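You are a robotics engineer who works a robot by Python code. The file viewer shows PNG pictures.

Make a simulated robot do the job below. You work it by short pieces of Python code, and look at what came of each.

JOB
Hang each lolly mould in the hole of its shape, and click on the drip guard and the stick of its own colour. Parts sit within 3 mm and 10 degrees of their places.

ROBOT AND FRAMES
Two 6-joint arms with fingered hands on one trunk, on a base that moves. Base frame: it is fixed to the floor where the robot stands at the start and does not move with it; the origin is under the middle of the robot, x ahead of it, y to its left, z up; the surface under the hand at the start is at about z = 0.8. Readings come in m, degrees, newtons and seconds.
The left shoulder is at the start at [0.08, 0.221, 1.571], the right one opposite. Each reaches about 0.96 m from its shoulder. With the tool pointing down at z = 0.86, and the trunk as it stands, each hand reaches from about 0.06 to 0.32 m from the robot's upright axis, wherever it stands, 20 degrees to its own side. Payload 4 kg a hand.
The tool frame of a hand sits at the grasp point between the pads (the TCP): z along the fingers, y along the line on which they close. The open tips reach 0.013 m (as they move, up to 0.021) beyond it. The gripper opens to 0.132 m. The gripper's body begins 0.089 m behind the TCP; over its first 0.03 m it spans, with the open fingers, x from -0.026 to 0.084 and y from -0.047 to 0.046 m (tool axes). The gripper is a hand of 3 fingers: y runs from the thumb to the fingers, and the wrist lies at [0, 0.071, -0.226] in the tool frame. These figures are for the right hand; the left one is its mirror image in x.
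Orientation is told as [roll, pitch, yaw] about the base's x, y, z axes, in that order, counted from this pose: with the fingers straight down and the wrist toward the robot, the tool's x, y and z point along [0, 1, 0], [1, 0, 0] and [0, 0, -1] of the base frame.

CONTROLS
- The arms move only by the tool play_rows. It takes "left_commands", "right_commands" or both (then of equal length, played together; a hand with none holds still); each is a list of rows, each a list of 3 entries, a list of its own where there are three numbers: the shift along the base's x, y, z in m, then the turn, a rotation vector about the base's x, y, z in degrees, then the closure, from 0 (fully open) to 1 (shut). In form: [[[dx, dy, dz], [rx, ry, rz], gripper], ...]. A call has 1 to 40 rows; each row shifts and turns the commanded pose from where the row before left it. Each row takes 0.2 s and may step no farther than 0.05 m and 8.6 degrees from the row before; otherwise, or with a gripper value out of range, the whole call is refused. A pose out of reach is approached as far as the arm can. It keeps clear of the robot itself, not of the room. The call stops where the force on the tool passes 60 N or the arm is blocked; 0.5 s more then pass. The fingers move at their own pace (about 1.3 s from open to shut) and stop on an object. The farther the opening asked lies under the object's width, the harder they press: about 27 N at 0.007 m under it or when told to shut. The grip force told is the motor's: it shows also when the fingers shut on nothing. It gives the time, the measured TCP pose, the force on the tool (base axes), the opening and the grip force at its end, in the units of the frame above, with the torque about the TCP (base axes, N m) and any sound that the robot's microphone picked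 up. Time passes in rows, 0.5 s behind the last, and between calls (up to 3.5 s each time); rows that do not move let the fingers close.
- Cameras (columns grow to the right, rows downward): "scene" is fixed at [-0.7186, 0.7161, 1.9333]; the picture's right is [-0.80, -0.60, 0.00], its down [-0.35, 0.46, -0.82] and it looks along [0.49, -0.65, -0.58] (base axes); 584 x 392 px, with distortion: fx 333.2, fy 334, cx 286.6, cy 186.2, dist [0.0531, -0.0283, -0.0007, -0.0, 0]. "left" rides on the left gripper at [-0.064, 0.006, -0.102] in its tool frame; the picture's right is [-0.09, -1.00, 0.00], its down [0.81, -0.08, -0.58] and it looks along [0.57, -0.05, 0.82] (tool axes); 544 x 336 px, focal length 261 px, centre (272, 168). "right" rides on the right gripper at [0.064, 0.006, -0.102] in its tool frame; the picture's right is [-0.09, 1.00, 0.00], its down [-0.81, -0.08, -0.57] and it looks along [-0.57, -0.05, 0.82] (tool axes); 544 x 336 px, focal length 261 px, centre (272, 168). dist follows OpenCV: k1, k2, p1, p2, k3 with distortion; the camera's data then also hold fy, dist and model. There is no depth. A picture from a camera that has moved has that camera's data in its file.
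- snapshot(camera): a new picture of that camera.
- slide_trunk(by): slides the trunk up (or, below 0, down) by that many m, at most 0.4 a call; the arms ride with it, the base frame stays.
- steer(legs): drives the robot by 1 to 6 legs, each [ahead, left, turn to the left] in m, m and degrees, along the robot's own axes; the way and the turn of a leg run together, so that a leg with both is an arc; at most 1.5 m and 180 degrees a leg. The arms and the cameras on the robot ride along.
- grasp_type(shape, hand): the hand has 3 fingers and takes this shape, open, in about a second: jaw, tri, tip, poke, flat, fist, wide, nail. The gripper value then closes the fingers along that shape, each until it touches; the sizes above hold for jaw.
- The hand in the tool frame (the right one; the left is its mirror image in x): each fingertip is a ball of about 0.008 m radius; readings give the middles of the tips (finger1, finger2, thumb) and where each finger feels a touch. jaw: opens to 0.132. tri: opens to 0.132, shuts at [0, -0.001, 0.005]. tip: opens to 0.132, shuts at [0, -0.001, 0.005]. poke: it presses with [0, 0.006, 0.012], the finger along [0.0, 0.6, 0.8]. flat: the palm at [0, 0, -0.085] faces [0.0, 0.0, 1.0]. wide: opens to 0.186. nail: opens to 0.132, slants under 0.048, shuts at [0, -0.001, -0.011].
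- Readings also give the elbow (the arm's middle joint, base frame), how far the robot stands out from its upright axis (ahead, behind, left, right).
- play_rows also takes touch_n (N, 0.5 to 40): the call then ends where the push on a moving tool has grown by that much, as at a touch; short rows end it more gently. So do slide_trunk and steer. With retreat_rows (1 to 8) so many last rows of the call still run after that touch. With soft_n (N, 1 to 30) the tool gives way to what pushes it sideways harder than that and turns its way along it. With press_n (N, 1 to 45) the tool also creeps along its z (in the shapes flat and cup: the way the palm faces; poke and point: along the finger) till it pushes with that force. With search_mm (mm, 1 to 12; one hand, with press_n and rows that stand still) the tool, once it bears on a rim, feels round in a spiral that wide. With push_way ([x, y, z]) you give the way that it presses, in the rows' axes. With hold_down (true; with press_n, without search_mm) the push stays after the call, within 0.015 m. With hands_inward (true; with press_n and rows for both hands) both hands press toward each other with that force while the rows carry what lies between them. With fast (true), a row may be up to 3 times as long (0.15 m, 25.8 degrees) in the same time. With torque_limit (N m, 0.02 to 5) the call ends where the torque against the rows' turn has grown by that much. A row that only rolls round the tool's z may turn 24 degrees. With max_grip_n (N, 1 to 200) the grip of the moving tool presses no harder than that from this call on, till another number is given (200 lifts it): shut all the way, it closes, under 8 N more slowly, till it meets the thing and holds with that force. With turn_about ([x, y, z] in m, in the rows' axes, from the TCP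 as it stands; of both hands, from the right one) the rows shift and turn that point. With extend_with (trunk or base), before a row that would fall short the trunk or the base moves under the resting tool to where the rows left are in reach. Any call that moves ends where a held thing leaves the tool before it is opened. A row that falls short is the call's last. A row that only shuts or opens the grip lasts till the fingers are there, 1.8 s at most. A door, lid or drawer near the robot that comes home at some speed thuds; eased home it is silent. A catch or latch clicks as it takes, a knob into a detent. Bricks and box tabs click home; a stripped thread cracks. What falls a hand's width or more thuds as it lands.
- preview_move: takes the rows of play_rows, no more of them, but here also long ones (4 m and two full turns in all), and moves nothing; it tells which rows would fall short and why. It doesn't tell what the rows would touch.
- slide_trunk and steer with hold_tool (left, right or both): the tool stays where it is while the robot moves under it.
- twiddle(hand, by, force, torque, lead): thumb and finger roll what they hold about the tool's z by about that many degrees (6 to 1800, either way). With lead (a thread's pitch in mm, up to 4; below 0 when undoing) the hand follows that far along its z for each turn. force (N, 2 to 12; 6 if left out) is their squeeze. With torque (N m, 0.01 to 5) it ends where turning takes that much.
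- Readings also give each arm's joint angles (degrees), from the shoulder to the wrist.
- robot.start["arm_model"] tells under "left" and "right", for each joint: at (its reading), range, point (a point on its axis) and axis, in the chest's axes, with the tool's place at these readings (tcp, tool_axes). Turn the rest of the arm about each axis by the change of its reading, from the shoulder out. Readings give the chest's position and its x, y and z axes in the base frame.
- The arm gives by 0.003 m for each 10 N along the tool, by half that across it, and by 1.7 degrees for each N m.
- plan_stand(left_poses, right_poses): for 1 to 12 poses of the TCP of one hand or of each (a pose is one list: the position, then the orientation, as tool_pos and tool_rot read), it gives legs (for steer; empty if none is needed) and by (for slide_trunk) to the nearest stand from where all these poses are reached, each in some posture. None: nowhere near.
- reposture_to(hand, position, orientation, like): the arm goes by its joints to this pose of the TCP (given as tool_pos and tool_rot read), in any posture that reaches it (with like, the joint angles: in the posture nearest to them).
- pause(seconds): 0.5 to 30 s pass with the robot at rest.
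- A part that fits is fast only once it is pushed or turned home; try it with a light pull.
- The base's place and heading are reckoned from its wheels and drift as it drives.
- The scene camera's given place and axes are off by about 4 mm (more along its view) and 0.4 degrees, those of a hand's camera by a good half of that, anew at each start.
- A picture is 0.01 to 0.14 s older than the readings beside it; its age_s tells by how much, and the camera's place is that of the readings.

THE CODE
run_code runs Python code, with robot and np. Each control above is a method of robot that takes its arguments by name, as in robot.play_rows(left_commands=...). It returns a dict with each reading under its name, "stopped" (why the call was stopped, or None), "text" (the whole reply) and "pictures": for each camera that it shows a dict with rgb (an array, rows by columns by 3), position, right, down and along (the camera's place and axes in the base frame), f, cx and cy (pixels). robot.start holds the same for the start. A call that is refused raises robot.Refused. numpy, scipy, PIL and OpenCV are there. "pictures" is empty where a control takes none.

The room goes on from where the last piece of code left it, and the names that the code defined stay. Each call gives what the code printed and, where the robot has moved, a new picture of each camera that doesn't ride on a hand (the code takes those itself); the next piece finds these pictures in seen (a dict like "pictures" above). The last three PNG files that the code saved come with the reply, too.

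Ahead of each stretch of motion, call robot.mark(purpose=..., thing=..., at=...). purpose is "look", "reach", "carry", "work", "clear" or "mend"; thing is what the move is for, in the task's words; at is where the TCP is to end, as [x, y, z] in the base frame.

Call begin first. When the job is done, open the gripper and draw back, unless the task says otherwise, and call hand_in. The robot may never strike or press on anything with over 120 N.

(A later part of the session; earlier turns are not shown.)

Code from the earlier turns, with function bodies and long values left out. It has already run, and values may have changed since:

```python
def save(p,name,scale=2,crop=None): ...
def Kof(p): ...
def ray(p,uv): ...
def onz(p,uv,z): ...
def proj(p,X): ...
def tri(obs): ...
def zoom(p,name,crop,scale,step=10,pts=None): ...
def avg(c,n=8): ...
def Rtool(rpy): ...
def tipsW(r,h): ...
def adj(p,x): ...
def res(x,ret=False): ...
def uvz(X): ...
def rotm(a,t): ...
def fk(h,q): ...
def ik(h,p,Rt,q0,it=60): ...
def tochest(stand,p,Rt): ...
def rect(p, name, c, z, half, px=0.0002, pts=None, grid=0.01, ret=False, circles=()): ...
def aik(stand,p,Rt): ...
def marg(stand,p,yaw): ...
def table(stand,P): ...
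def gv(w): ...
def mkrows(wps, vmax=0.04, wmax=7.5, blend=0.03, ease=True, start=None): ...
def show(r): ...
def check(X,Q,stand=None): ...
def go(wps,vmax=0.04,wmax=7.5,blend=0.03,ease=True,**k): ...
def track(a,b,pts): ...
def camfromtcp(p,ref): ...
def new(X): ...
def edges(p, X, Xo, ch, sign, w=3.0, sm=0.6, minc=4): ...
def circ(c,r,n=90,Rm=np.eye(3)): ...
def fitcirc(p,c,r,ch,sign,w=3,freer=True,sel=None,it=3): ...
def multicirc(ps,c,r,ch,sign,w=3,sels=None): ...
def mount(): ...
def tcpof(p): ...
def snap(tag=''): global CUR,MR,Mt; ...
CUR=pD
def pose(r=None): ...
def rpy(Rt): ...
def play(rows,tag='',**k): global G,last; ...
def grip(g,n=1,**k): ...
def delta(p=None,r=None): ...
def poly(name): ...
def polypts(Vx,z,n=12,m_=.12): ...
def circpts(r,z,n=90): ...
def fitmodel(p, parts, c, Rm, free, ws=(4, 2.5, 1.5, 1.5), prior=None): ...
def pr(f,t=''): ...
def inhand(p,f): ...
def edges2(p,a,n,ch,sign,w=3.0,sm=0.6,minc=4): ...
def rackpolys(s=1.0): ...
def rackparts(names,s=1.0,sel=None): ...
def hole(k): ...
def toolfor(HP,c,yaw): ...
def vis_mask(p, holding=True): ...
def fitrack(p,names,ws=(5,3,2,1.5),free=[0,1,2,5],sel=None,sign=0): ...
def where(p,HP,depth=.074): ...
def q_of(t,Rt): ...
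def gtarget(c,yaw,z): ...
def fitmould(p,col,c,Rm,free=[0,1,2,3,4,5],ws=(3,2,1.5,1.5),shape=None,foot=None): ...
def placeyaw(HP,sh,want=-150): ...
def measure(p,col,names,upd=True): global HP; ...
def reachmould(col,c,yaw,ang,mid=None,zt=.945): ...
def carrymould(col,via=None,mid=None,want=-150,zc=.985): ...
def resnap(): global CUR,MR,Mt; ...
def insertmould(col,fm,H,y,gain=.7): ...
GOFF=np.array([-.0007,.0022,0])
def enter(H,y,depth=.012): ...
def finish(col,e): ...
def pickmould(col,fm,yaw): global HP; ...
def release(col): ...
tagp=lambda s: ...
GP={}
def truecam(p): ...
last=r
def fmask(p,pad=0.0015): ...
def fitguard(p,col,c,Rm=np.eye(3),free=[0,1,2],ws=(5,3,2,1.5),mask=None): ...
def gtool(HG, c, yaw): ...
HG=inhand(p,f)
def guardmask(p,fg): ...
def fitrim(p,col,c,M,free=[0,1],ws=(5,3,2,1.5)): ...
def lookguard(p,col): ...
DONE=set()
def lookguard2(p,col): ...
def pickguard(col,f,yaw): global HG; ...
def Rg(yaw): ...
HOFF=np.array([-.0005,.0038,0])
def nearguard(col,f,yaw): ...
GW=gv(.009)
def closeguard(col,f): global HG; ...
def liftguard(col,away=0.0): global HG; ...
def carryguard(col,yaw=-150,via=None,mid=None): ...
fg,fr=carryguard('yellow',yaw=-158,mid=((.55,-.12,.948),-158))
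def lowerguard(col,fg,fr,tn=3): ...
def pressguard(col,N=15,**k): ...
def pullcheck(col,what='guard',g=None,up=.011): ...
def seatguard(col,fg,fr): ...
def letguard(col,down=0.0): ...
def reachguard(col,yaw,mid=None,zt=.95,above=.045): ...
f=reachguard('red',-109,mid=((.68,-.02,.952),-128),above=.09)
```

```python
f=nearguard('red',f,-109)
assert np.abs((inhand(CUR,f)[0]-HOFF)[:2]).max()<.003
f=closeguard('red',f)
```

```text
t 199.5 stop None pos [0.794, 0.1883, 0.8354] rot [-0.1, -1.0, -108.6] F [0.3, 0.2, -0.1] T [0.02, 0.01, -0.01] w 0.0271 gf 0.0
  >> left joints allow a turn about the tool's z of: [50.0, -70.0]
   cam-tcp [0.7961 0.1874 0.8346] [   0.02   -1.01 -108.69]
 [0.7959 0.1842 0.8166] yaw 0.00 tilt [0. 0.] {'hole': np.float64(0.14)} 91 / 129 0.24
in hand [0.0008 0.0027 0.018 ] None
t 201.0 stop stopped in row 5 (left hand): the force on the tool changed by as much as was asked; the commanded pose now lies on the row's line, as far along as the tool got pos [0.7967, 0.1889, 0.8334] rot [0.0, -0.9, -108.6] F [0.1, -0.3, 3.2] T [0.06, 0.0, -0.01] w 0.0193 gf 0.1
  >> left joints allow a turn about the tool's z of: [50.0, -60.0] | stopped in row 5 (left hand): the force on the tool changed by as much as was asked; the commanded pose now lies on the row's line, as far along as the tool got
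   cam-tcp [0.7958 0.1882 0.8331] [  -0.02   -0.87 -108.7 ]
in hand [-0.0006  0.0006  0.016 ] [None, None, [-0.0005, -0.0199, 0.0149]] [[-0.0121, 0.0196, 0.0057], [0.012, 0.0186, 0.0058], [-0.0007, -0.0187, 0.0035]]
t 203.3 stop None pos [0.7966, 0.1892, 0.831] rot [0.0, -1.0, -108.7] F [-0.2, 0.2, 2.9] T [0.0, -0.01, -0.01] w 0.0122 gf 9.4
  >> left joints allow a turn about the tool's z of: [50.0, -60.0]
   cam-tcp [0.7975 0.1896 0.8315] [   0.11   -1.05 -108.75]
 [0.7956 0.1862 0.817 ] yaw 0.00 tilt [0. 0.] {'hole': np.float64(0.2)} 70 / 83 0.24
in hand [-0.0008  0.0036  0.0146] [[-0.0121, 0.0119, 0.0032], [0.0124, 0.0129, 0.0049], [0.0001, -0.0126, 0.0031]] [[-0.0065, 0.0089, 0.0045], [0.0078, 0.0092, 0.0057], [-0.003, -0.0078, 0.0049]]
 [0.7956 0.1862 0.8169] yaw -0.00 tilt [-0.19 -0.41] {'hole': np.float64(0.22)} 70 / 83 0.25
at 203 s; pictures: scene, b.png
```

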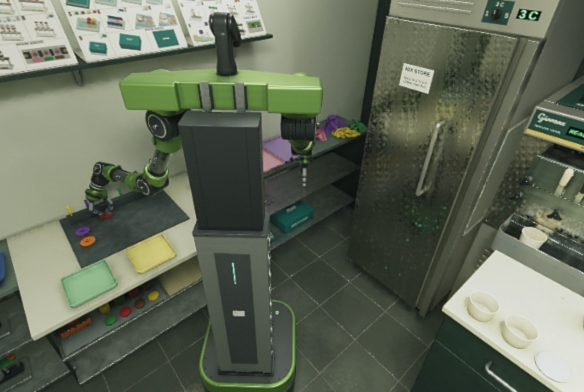

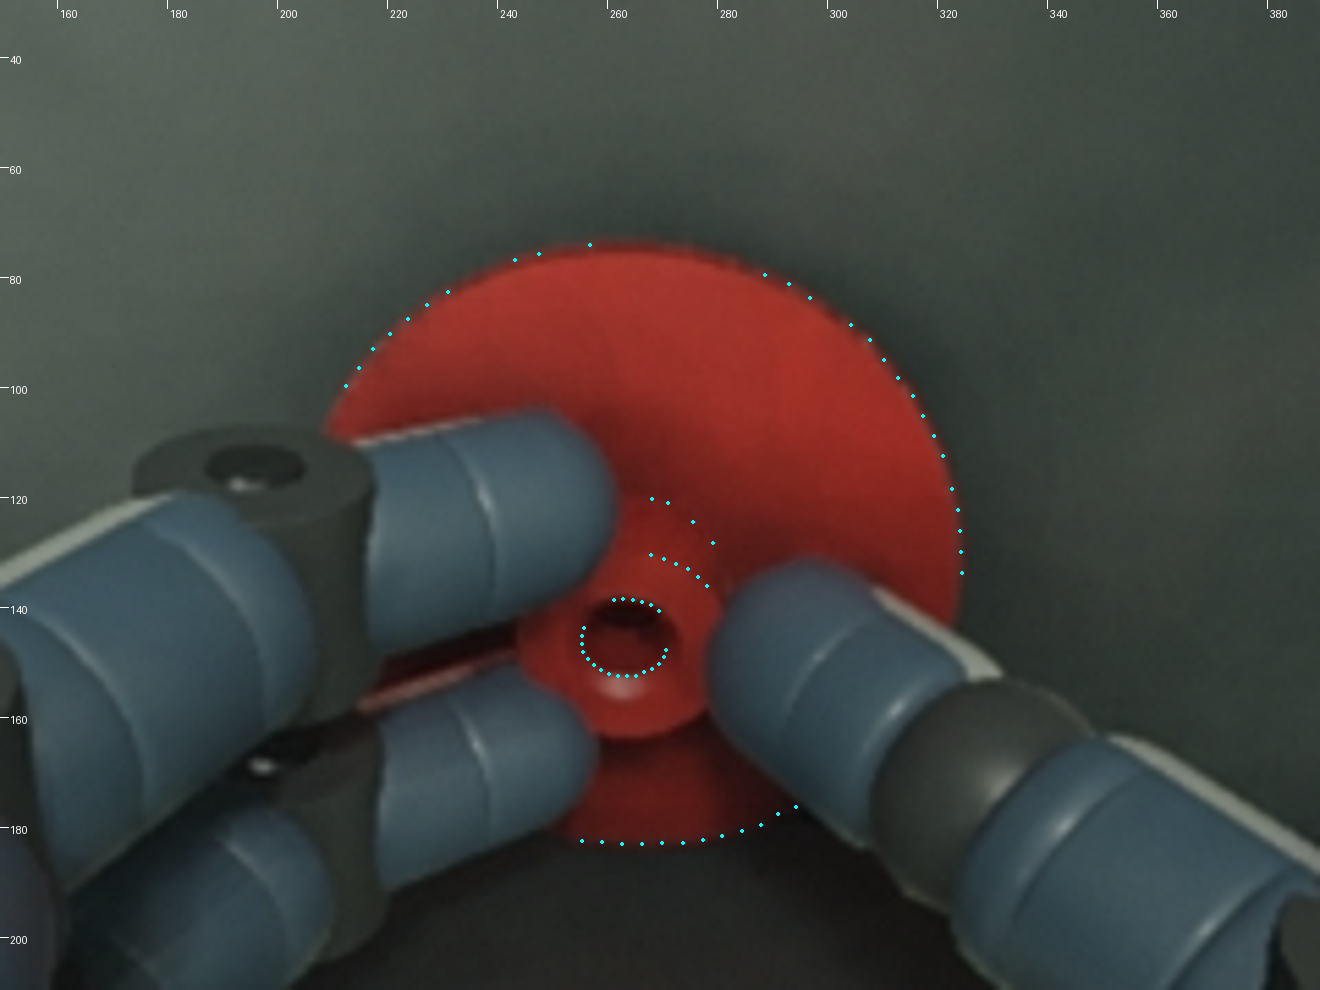

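```python
f=liftguard('red',.006)
fg,fr=carryguard('red',yaw=-158,via=-114)
```

```text
t 204.8 stop None pos [0.7892, 0.1895, 0.8491] rot [-0.3, -1.4, -109.0] F [0.3, -0.2, -0.3] T [0.0, -0.02, 0.01] w 0.0109 gf 5.8
  >> left joints allow a turn about the tool's z of: [50.0, -90.0]
   cam-tcp [0.7906 0.1906 0.8505] [  -0.29   -1.46 -108.82]
 [0.7882 0.1874 0.8358] yaw -0.10 tilt [1.6  1.68] {'hole': np.float64(0.19)} 80 / 91 0.14
 [0.7884 0.1874 0.8353] yaw -0.07 tilt [0.52 0.26] {'hole': np.float64(0.33)} 74 / 84 0.2
in hand [-0.0012  0.0034  0.0148] [[-0.0121, 0.0119, 0.0032], [0.0124, 0.0129, 0.0049], [0.0001, -0.0126, 0.0031]] [[-0.0066, 0.0085, 0.0057], [0.0077, 0.0078, 0.0055], [-0.002, -0.0055, 0.0046]]
[   0.4558   -0.0315 -158.0001]
margin 13.403543505875561 17
t 208.7 stop None pos [0.538, -0.263, 0.9476] rot [1.0, 0.1, -157.7] F [0.2, -0.6, 0.3] T [0.01, -0.01, 0.02] w 0.0097 gf 2.7
  >> left joints allow a turn about the tool's z of: [60.0, -20.0]
   cam-tcp [ 0.5374 -0.2633  0.9474] [   0.94    0.08 -157.77]
[[-0.0118, 0.0125, 0.0058], [0.0124, 0.0129, 0.0049], [0.0001, -0.0126, 0.0031]]
guard [ 0.534  -0.2639  0.9324] yaw -49.01 tilt [-0.45  1.07] {'hole': np.float64(0.08)} 72 / 89 0.21
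   in hand [-0.001   0.0033  0.015 ] [-0.0011  0.0034  0.015 ]
rim [ 0.5347 -0.2619  0.8981] yaw 0.00 tilt [0. 0.] {} 139 / 142 0.21
   guard-rim [-0.7 -2.  34.3] rim-nominal [-1.  -0.8  0. ]
    purple [-0.6 -1.8  0. ] 287 318
at 209 s; pictures: scene, b.png, a.png
```

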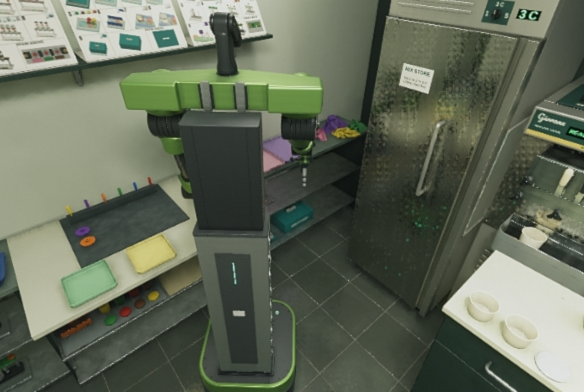

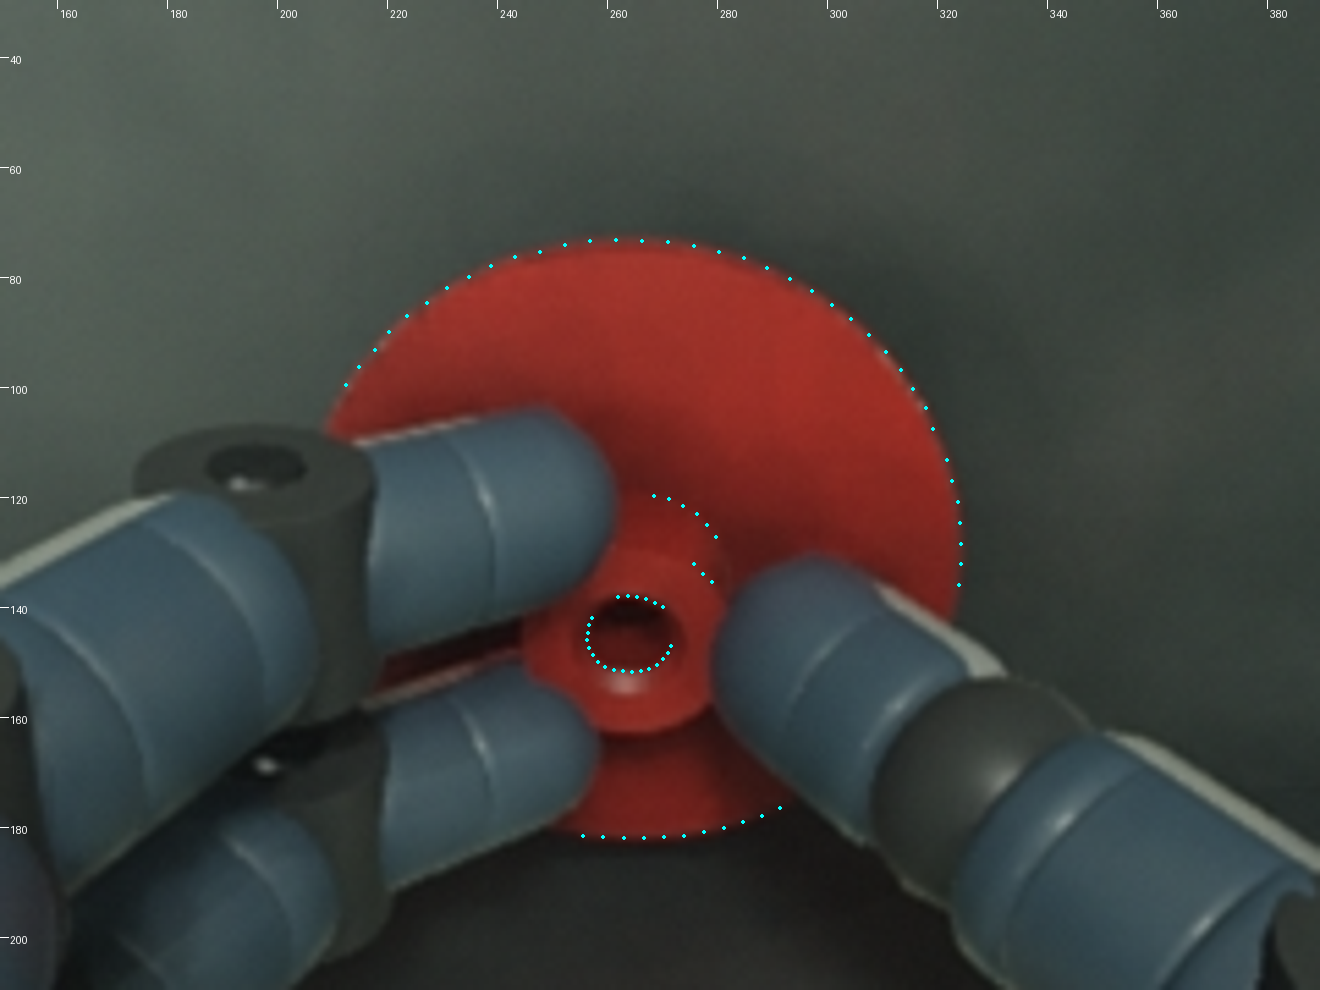

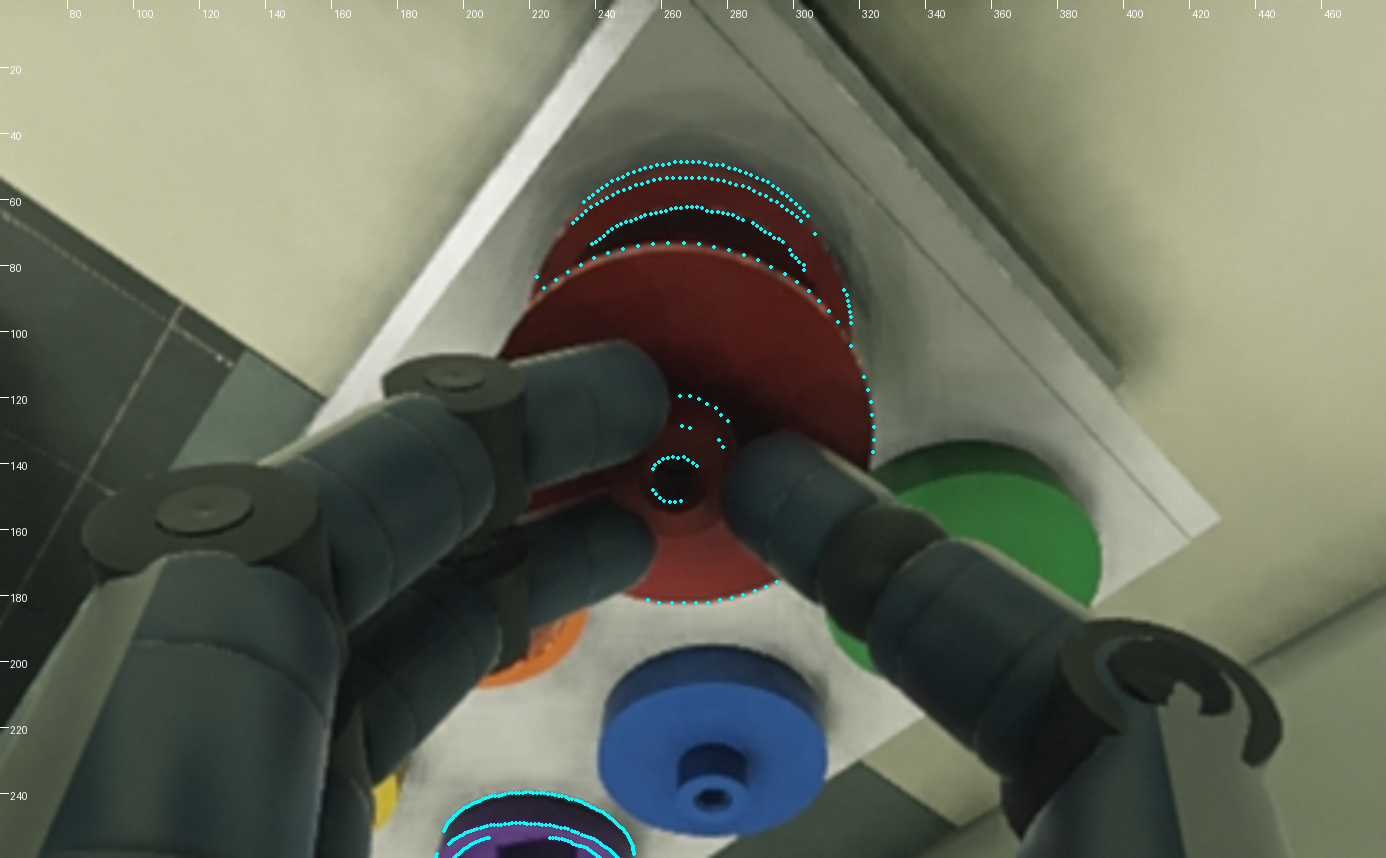

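```python
p=seatguard('red',fg,fr)
```

```text
corr [  0.7355   1.9329 -34.2904]
t 211.3 stop stopped in row 10 (left hand): the force on the tool changed by as much as was asked; the commanded pose now lies on the row's line, as far along as the tool got pos [0.5395, -0.2612, 0.9176] rot [1.0, 0.1, -157.7] F [0.0, 0.1, 1.0] T [-0.02, 0.01, -0.01] w 0.0105 gf 5.8
  >> left joints allow a turn about the tool's z of: [60.0, -30.0] | stopped in row 10 (left hand): the force on the tool changed by as much as was asked; the commanded pose now lies on the row's line, as far along as the tool got
   cam-tcp [ 0.5388 -0.2601  0.916 ] [   0.91    0.23 -157.7 ]
guard [ 0.5354 -0.2611  0.8997] yaw -48.95 tilt [-0.41  0.32] {'hole': np.float64(-0.5)} 53 / 73 0.22
   in hand [-0.0006  0.0036  0.0163] touch [[-0.0077, 0.0085, 0.0057], [0.0066, 0.0066, 0.0042], [-0.0006, -0.0054, 0.0042]]
    purple [-1.2  1.2  0. ] 208 334
    orange [-2.3  2.4  0. ] 90 92
    red [-0.8  0.5  0. ] 45 45
   guard-nominal [-0.4 -0.1  1.6]
t 212.8 stop None pos [0.5389, -0.2607, 0.9156] rot [1.1, 0.2, -157.6] F [-1.9, 0.8, 13.4] T [0.05, 0.12, 0.05] w 0.0119 gf 9.0
  >> left joints allow a turn about the tool's z of: [60.0, -30.0] | heard: snap
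   cam-tcp [ 0.54   -0.2605  0.9143] [   1.03    0.06 -157.77]
[-1.18, 0.65, 12.13]
guard [ 0.5371 -0.2624  0.8975] yaw -49.02 tilt [-0.3  0.5] {'hole': np.float64(-0.57)} 61 / 77 0.28
   in hand [0.0004 0.0034 0.0167] touch [[-0.0119, 0.0095, 0.0102], [0.007, 0.0076, 0.0085], [-0.0021, -0.0083, 0.0072]]
    purple [ 0.3 -0.1  0. ] 239 337
    orange [-0.7  1.5  0. ] 86 88
    red [0.8 0.1 0. ] 45 45
   guard-nominal [ 1.4 -1.4 -0.6]
t 214.3 stop None pos [0.5387, -0.26, 0.9197] rot [1.0, 0.0, -157.9] F [0.1, -0.9, -0.3] T [-0.03, -0.01, -0.02] w 0.0116 gf 9.6
  >> left joints allow a turn about the tool's z of: [60.0, -30.0]
   cam-tcp [ 0.5394 -0.2592  0.9196] [   0.95    0.1  -157.75]
rose [-0.5595  1.2846  5.3052]
at 214 s; pictures: scene, a.png, b.png
```

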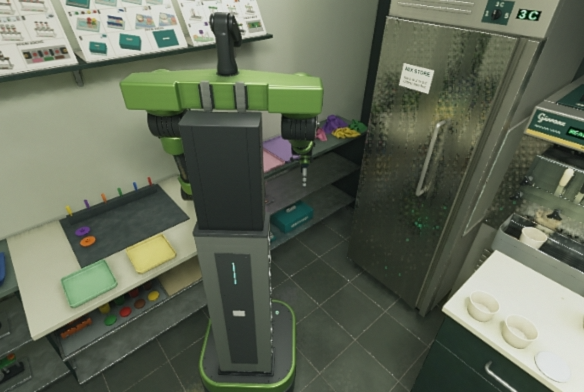

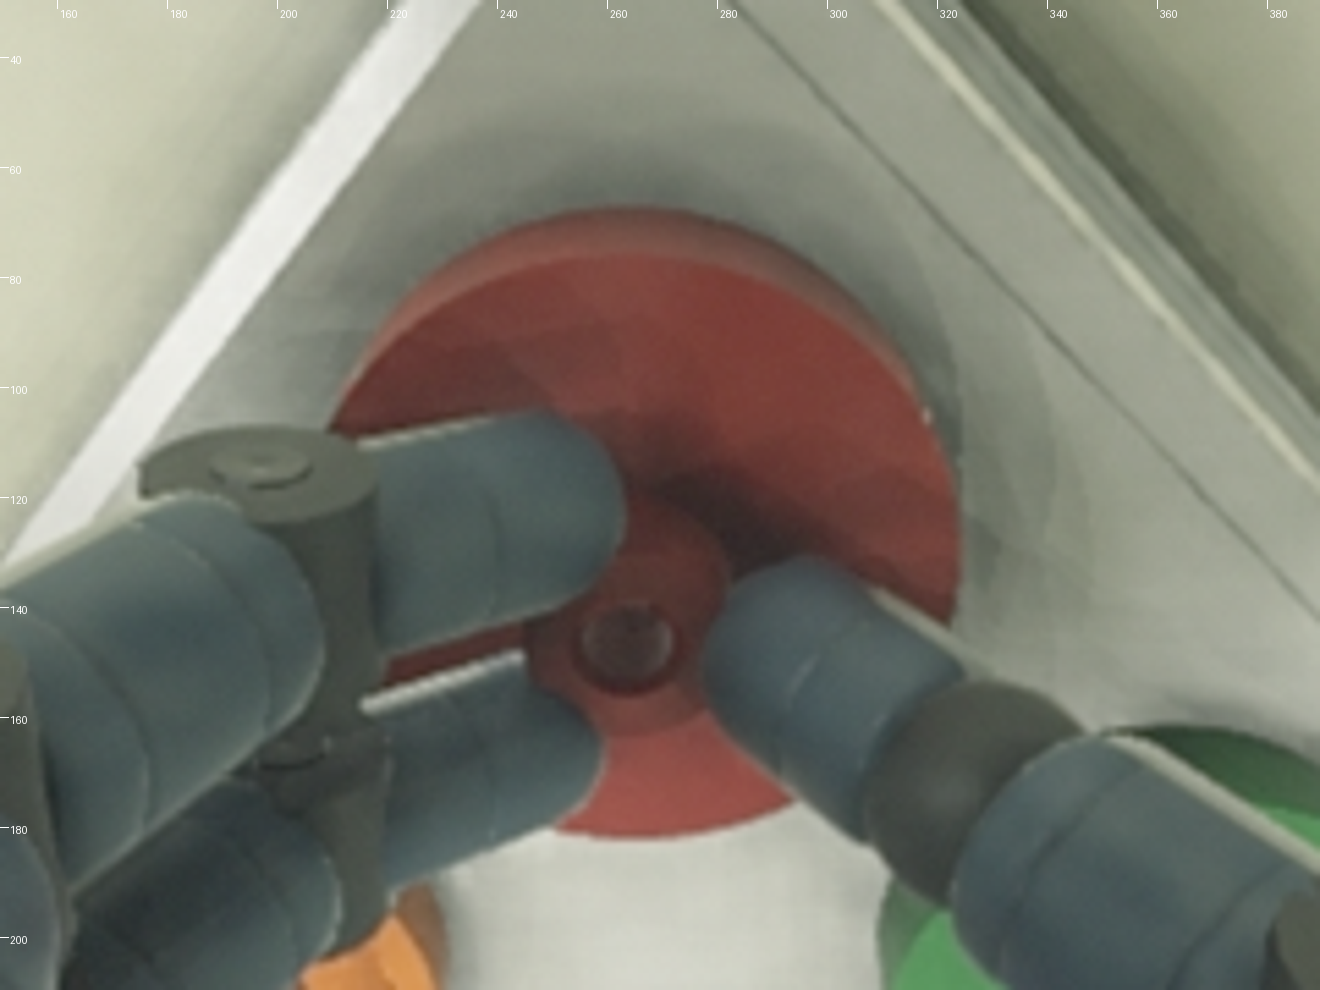

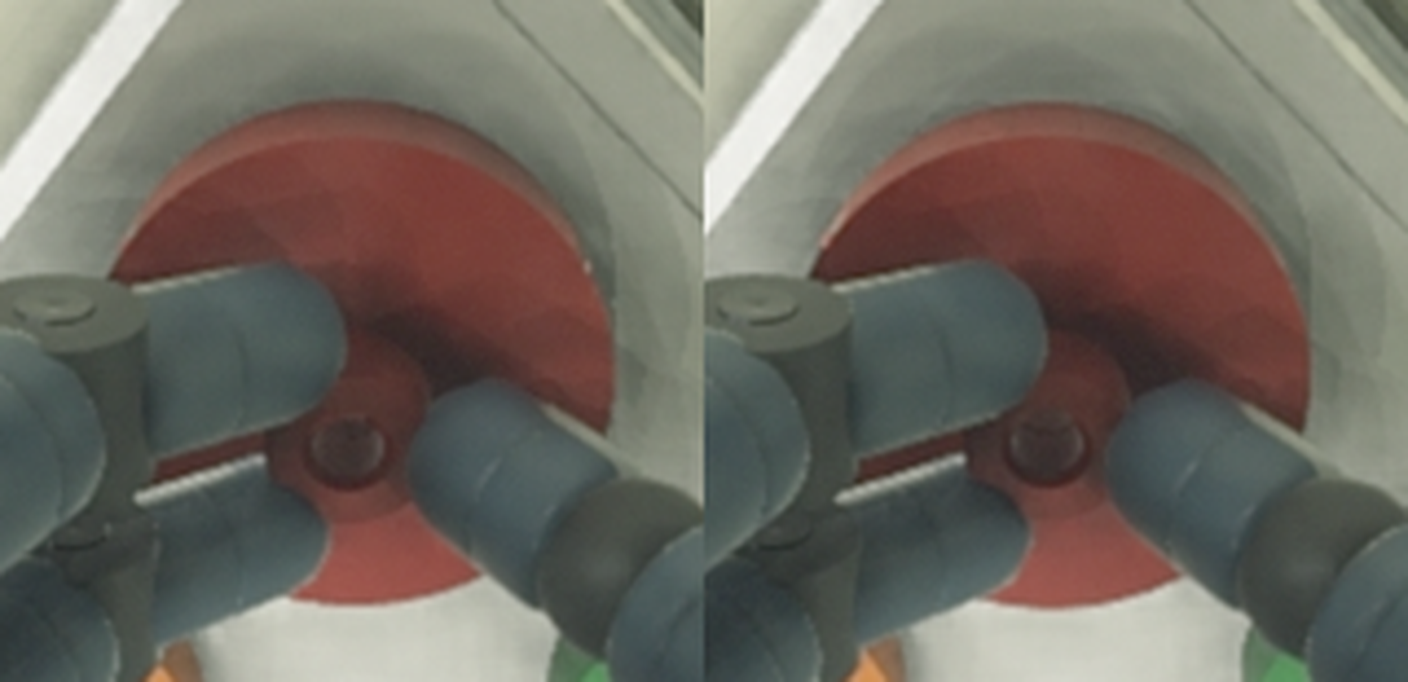

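```python
p=letguard('red',.0035)
f=reachguard('orange',-120,mid=((.61,.02,.945),-142),above=.05)
f=nearguard('orange',f,-120)
assert np.abs((inhand(CUR,f)[0]-HOFF)[:2]).max()<.003
f=closeguard('orange',f)
```

```text
t 215.9 stop None pos [0.5388, -0.2597, 0.9175] rot [0.9, 0.1, -157.7] F [0.1, 0.4, 0.0] T [0.0, 0.01, 0.02] w 0.0281 gf 0.1
  >> left joints allow a turn about the tool's z of: [60.0, -30.0]
   cam-tcp [ 0.54   -0.2596  0.9186] [   0.96    0.19 -157.75]
None
margin 15.122339050123983 20
t 221.2 stop None pos [0.6873, 0.3434, 0.8539] rot [0.0, -1.2, -120.3] F [-0.1, -0.8, 0.1] T [0.02, -0.02, -0.02] w 0.028 gf 0.0
  >> left joints allow a turn about the tool's z of: [20.0, -100.0]
   cam-tcp [0.6881 0.3446 0.8532] [  -0.1    -1.17 -120.34]
 [0.6864 0.3392 0.8165] yaw 0.00 tilt [0. 0.] {'hole': np.float64(0.08)} 126 / 147 0.24
[0.0013 0.0048 0.0368]
t 222.6 stop None pos [0.6894, 0.3419, 0.8346] rot [-0.1, -1.3, -119.8] F [0.7, -0.1, -0.3] T [-0.02, 0.03, 0.03] w 0.028 gf 0.0
  >> left joints allow a turn about the tool's z of: [20.0, -110.0]
   cam-tcp [0.6901 0.3411 0.8341] [  -0.09   -1.17 -119.82]
 [0.6885 0.3381 0.817 ] yaw 0.00 tilt [0. 0.] {'hole': np.float64(0.12)} 116 / 143 0.25
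in hand [0.0001 0.0031 0.0171] None
t 223.9 stop stopped in row 4 (left hand): the force on the tool changed by as much as was asked; the commanded pose now lies on the row's line, as far along as the tool got pos [0.6906, 0.3418, 0.8316] rot [-0.1, -1.3, -119.8] F [-0.2, 0.2, 0.4] T [-0.01, 0.02, 0.01] w 0.0188 gf 9.0
  >> left joints allow a turn about the tool's z of: [20.0, -110.0] | stopped in row 4 (left hand): the force on the tool changed by as much as was asked; the commanded pose now lies on the row's line, as far along as the tool got
   cam-tcp [0.6901 0.3426 0.8309] [  -0.11   -1.15 -119.75]
in hand [-0.0008  0.0038  0.0133] [[-0.0069, 0.009, 0.0025], [0.0064, 0.0103, 0.0025], [0.0009, -0.0061, 0.0025]] [[-0.0124, 0.0141, 0.0036], [0.0119, 0.013, 0.0039], [0.0001, -0.0125, 0.0008]]
t 224.9 stop None pos [0.6879, 0.341, 0.8317] rot [-0.1, -1.3, -119.8] F [0.0, -0.4, 0.6] T [-0.02, -0.01, 0.0] w 0.0158 gf 6.4
  >> left joints allow a turn about the tool's z of: [20.0, -110.0]
   cam-tcp [0.6885 0.3422 0.8308] [  -0.18   -1.11 -119.85]
 [0.686  0.3392 0.8166] yaw 0.00 tilt [0. 0.] {'hole': np.float64(0.15)} 85 / 98 0.22
in hand [-0.0006  0.0036  0.0143] [[-0.0121, 0.0127, 0.0044], [0.0119, 0.013, 0.0039], [0.0001, -0.013, 0.0016]] [[-0.0075, 0.0078, 0.0033], [0.007, 0.0096, 0.0044], [0.0011, -0.0063, 0.0025]]
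 [0.686  0.3392 0.8167] yaw -0.00 tilt [ 0.06 -0.29] {'hole': np.float64(0.13)} 85 / 97 0.22
at 225 s; pictures: scene, a.png, b.png
```

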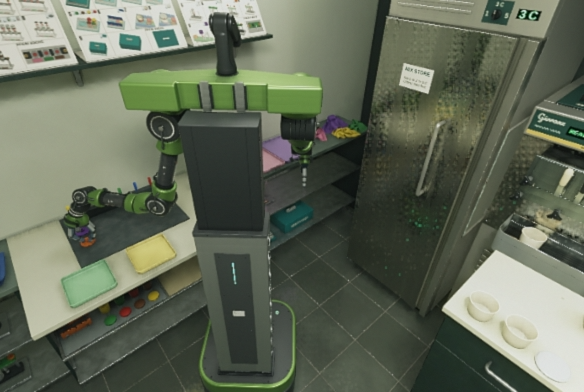

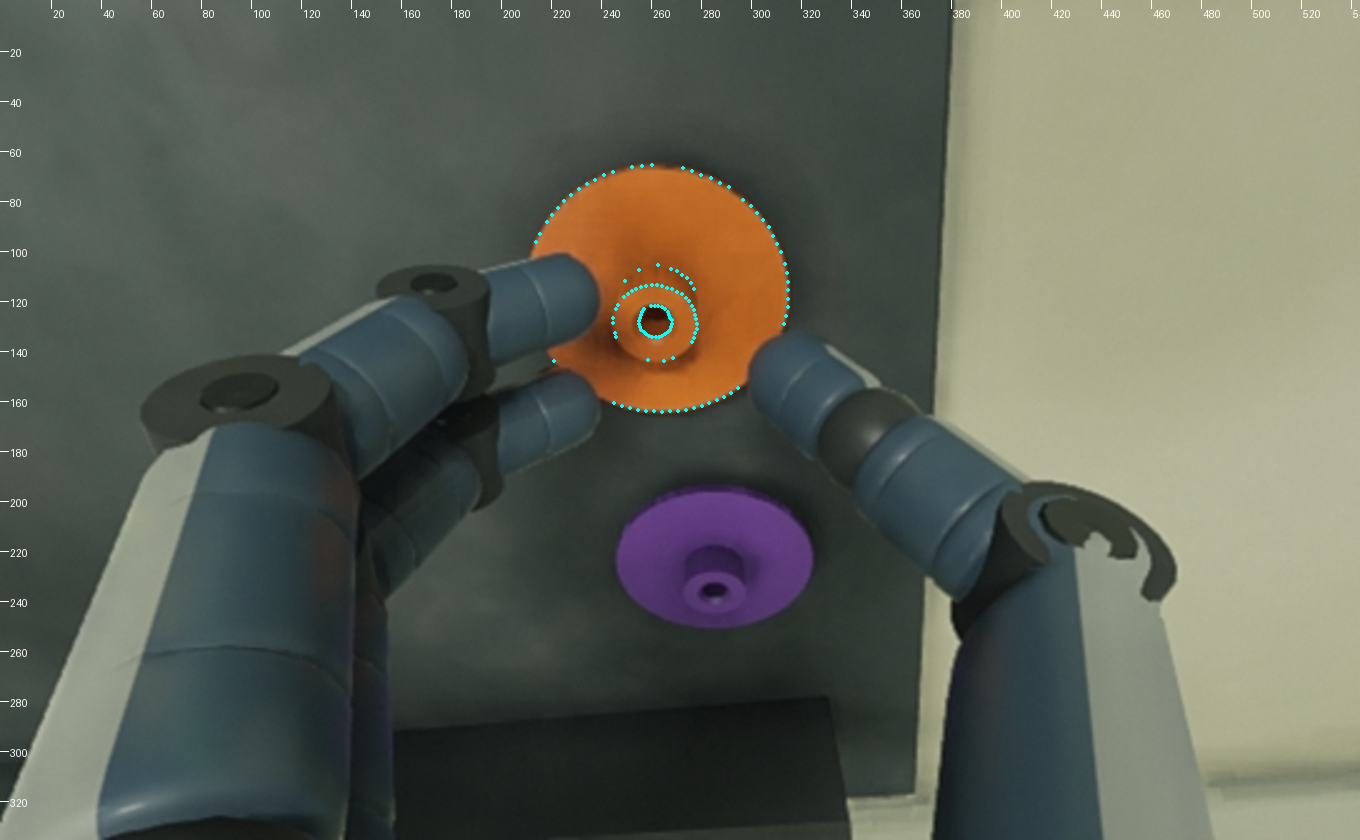

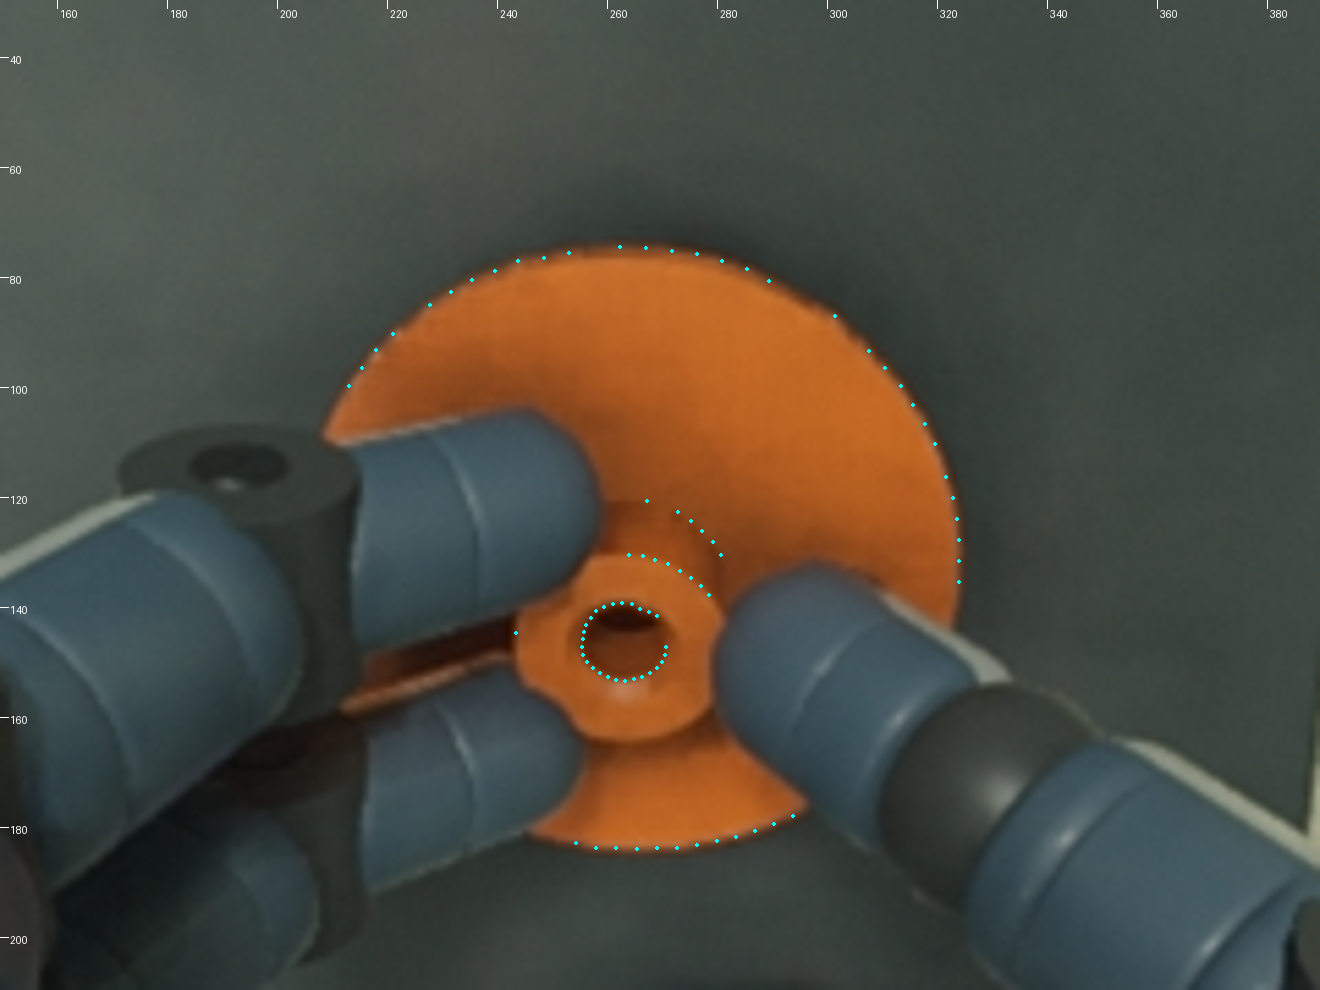

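```python
f=liftguard('orange')
fg,fr=carryguard('orange',yaw=-158,mid=((.60,-.02,.945),-146))
```

```text
t 226.2 stop None pos [0.6887, 0.3433, 0.8518] rot [-0.1, -1.2, -119.8] F [-0.2, 0.0, -0.4] T [-0.03, -0.02, -0.01] w 0.0157 gf 6.1
  >> left joints allow a turn about the tool's z of: [20.0, -100.0]
   cam-tcp [0.6891 0.3435 0.8508] [  -0.09   -1.08 -119.86]
 [0.6865 0.3407 0.837 ] yaw -0.01 tilt [-0.05 -0.73] {'hole': np.float64(0.08)} 82 / 94 0.19
 [0.6865 0.3407 0.837 ] yaw -0.01 tilt [-0.1   0.02] {'hole': np.float64(0.1)} 82 / 95 0.23
in hand [-0.0008  0.0035  0.0139] [[-0.0121, 0.0127, 0.0044], [0.0119, 0.013, 0.0039], [0.0001, -0.013, 0.0016]] [[-0.008, 0.0078, 0.0037], [0.0061, 0.0107, 0.0043], [0.0004, -0.006, 0.0032]]
[   0.065    -1.4861 -158.0008]
margin 11.262265312683681 22
t 231.9 stop None pos [0.5199, -0.3363, 0.9434] rot [-0.1, -1.7, -158.0] F [0.3, -0.4, 0.6] T [0.02, -0.02, -0.02] w 0.0128 gf 9.5
  >> left joints allow a turn about the tool's z of: [70.0, -20.0]
   cam-tcp [ 0.52   -0.3363  0.9436] [   0.03   -1.7  -158.01]
[[-0.0119, 0.0129, 0.0047], [0.0119, 0.013, 0.0039], [0.0002, -0.0116, 0.0017]]
guard [ 0.5162 -0.3378  0.9287] yaw -38.16 tilt [-1.04  0.94] {'hole': np.float64(-0.27)} 56 / 67 0.2
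   in hand [-0.      0.0036  0.0149] [-0.0008  0.0035  0.0139]
rim [ 0.5151 -0.3351  0.8981] yaw 0.00 tilt [0. 0.] {} 114 / 137 0.26
   guard-rim [ 1.1 -2.7 30.6] rim-nominal [-0.5  1.3  0. ]
    purple [-0.  -0.3  0. ] 289 323
at 232 s; pictures: scene, b.png, a.png
```

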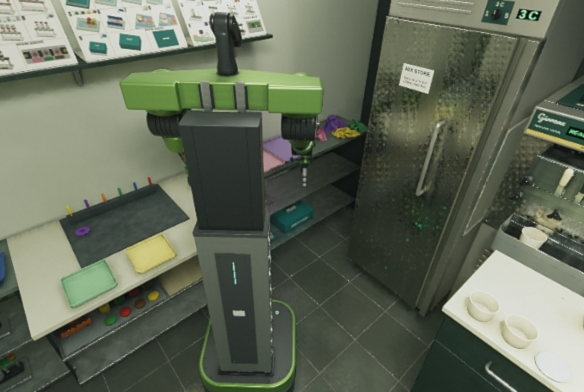

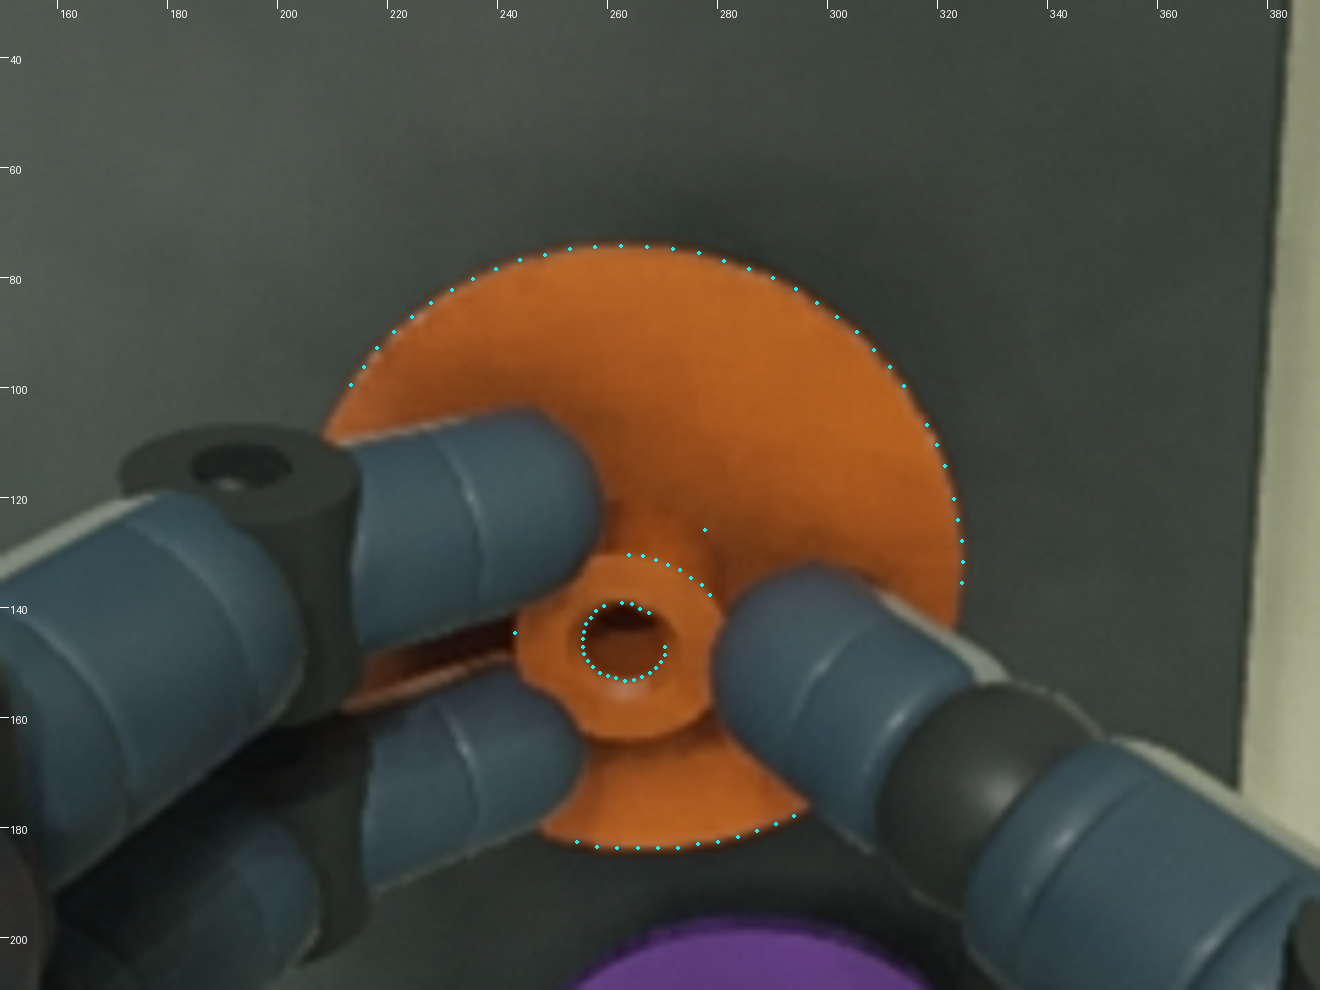

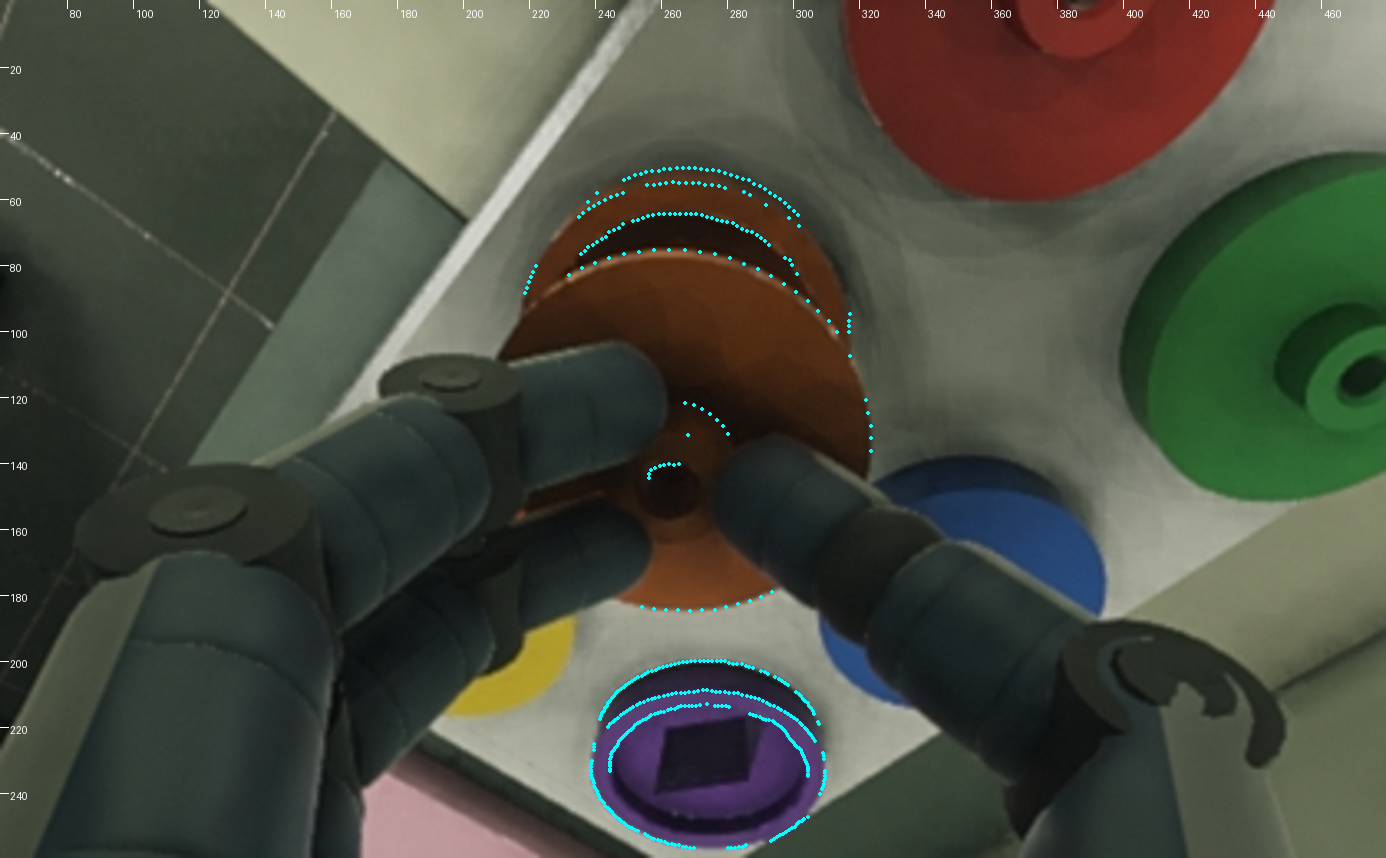

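```python
p=seatguard('orange',fg,fr)
```

```text
corr [ -1.0756   2.2728 -31.1243]
t 234.4 stop stopped in row 10 (left hand): the force on the tool changed by as much as was asked; the commanded pose now lies on the row's line, as far along as the tool got pos [0.5183, -0.3361, 0.9193] rot [-0.1, -1.7, -158.0] F [0.2, 0.3, 0.0] T [0.01, 0.02, 0.02] w 0.0127 gf 8.8
  >> left joints allow a turn about the tool's z of: [70.0, -30.0] | stopped in row 10 (left hand): the force on the tool changed by as much as was asked; the commanded pose now lies on the row's line, as far along as the tool got
   cam-tcp [ 0.5182 -0.335   0.9189] [  -0.13   -1.63 -157.88]
guard [ 0.5145 -0.3363  0.9044] yaw -38.03 tilt [ 0.21 -0.12] {'hole': np.float64(-0.8)} 61 / 73 0.19
   in hand [-0.0002  0.0036  0.0146] touch [[-0.0073, 0.0083, 0.0039], [0.0072, 0.0087, 0.004], [0.001, -0.0052, 0.0026]]
    purple [ 0.3 -0.1  0. ] 272 326
    orange [-0.5  0.2  0. ] 37 41
   guard-nominal [-1.1  0.1  6.3]
t 235.7 stop None pos [0.5186, -0.3356, 0.9145] rot [0.2, -1.5, -157.9] F [-1.0, 3.9, 15.8] T [0.11, 0.04, 0.02] w 0.0131 gf 9.1
  >> left joints allow a turn about the tool's z of: [70.0, -30.0] | heard: snap
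   cam-tcp [ 0.5178 -0.3348  0.915 ] [   0.03   -1.44 -157.96]
[-0.1, 2.25, 10.86]
guard [ 0.5136 -0.3349  0.9023] yaw -38.10 tilt [-0.03 -0.05] {'hole': np.float64(-0.63)} 39 / 66 0.23
   in hand [-0.0015  0.0037  0.0128] touch [[-0.0094, 0.0089, 0.0091], [0.0067, 0.0085, 0.0052], [0.0005, -0.0089, 0.0076]]
    purple [-0.4 -0.1  0. ] 262 313
   guard-nominal [-2.   1.5  4.2]
t 236.8 stop None pos [0.5173, -0.336, 0.9205] rot [0.0, -1.6, -158.0] F [0.9, 1.0, 0.3] T [-0.03, 0.01, 0.03] w 0.0123 gf 8.6
  >> left joints allow a turn about the tool's z of: [70.0, -30.0]
   cam-tcp [ 0.5175 -0.335   0.9202] [   0.     -1.59 -157.95]
rose [-0.2573 -0.2519  5.2633]
at 237 s; pictures: scene, a.png, b.png
```

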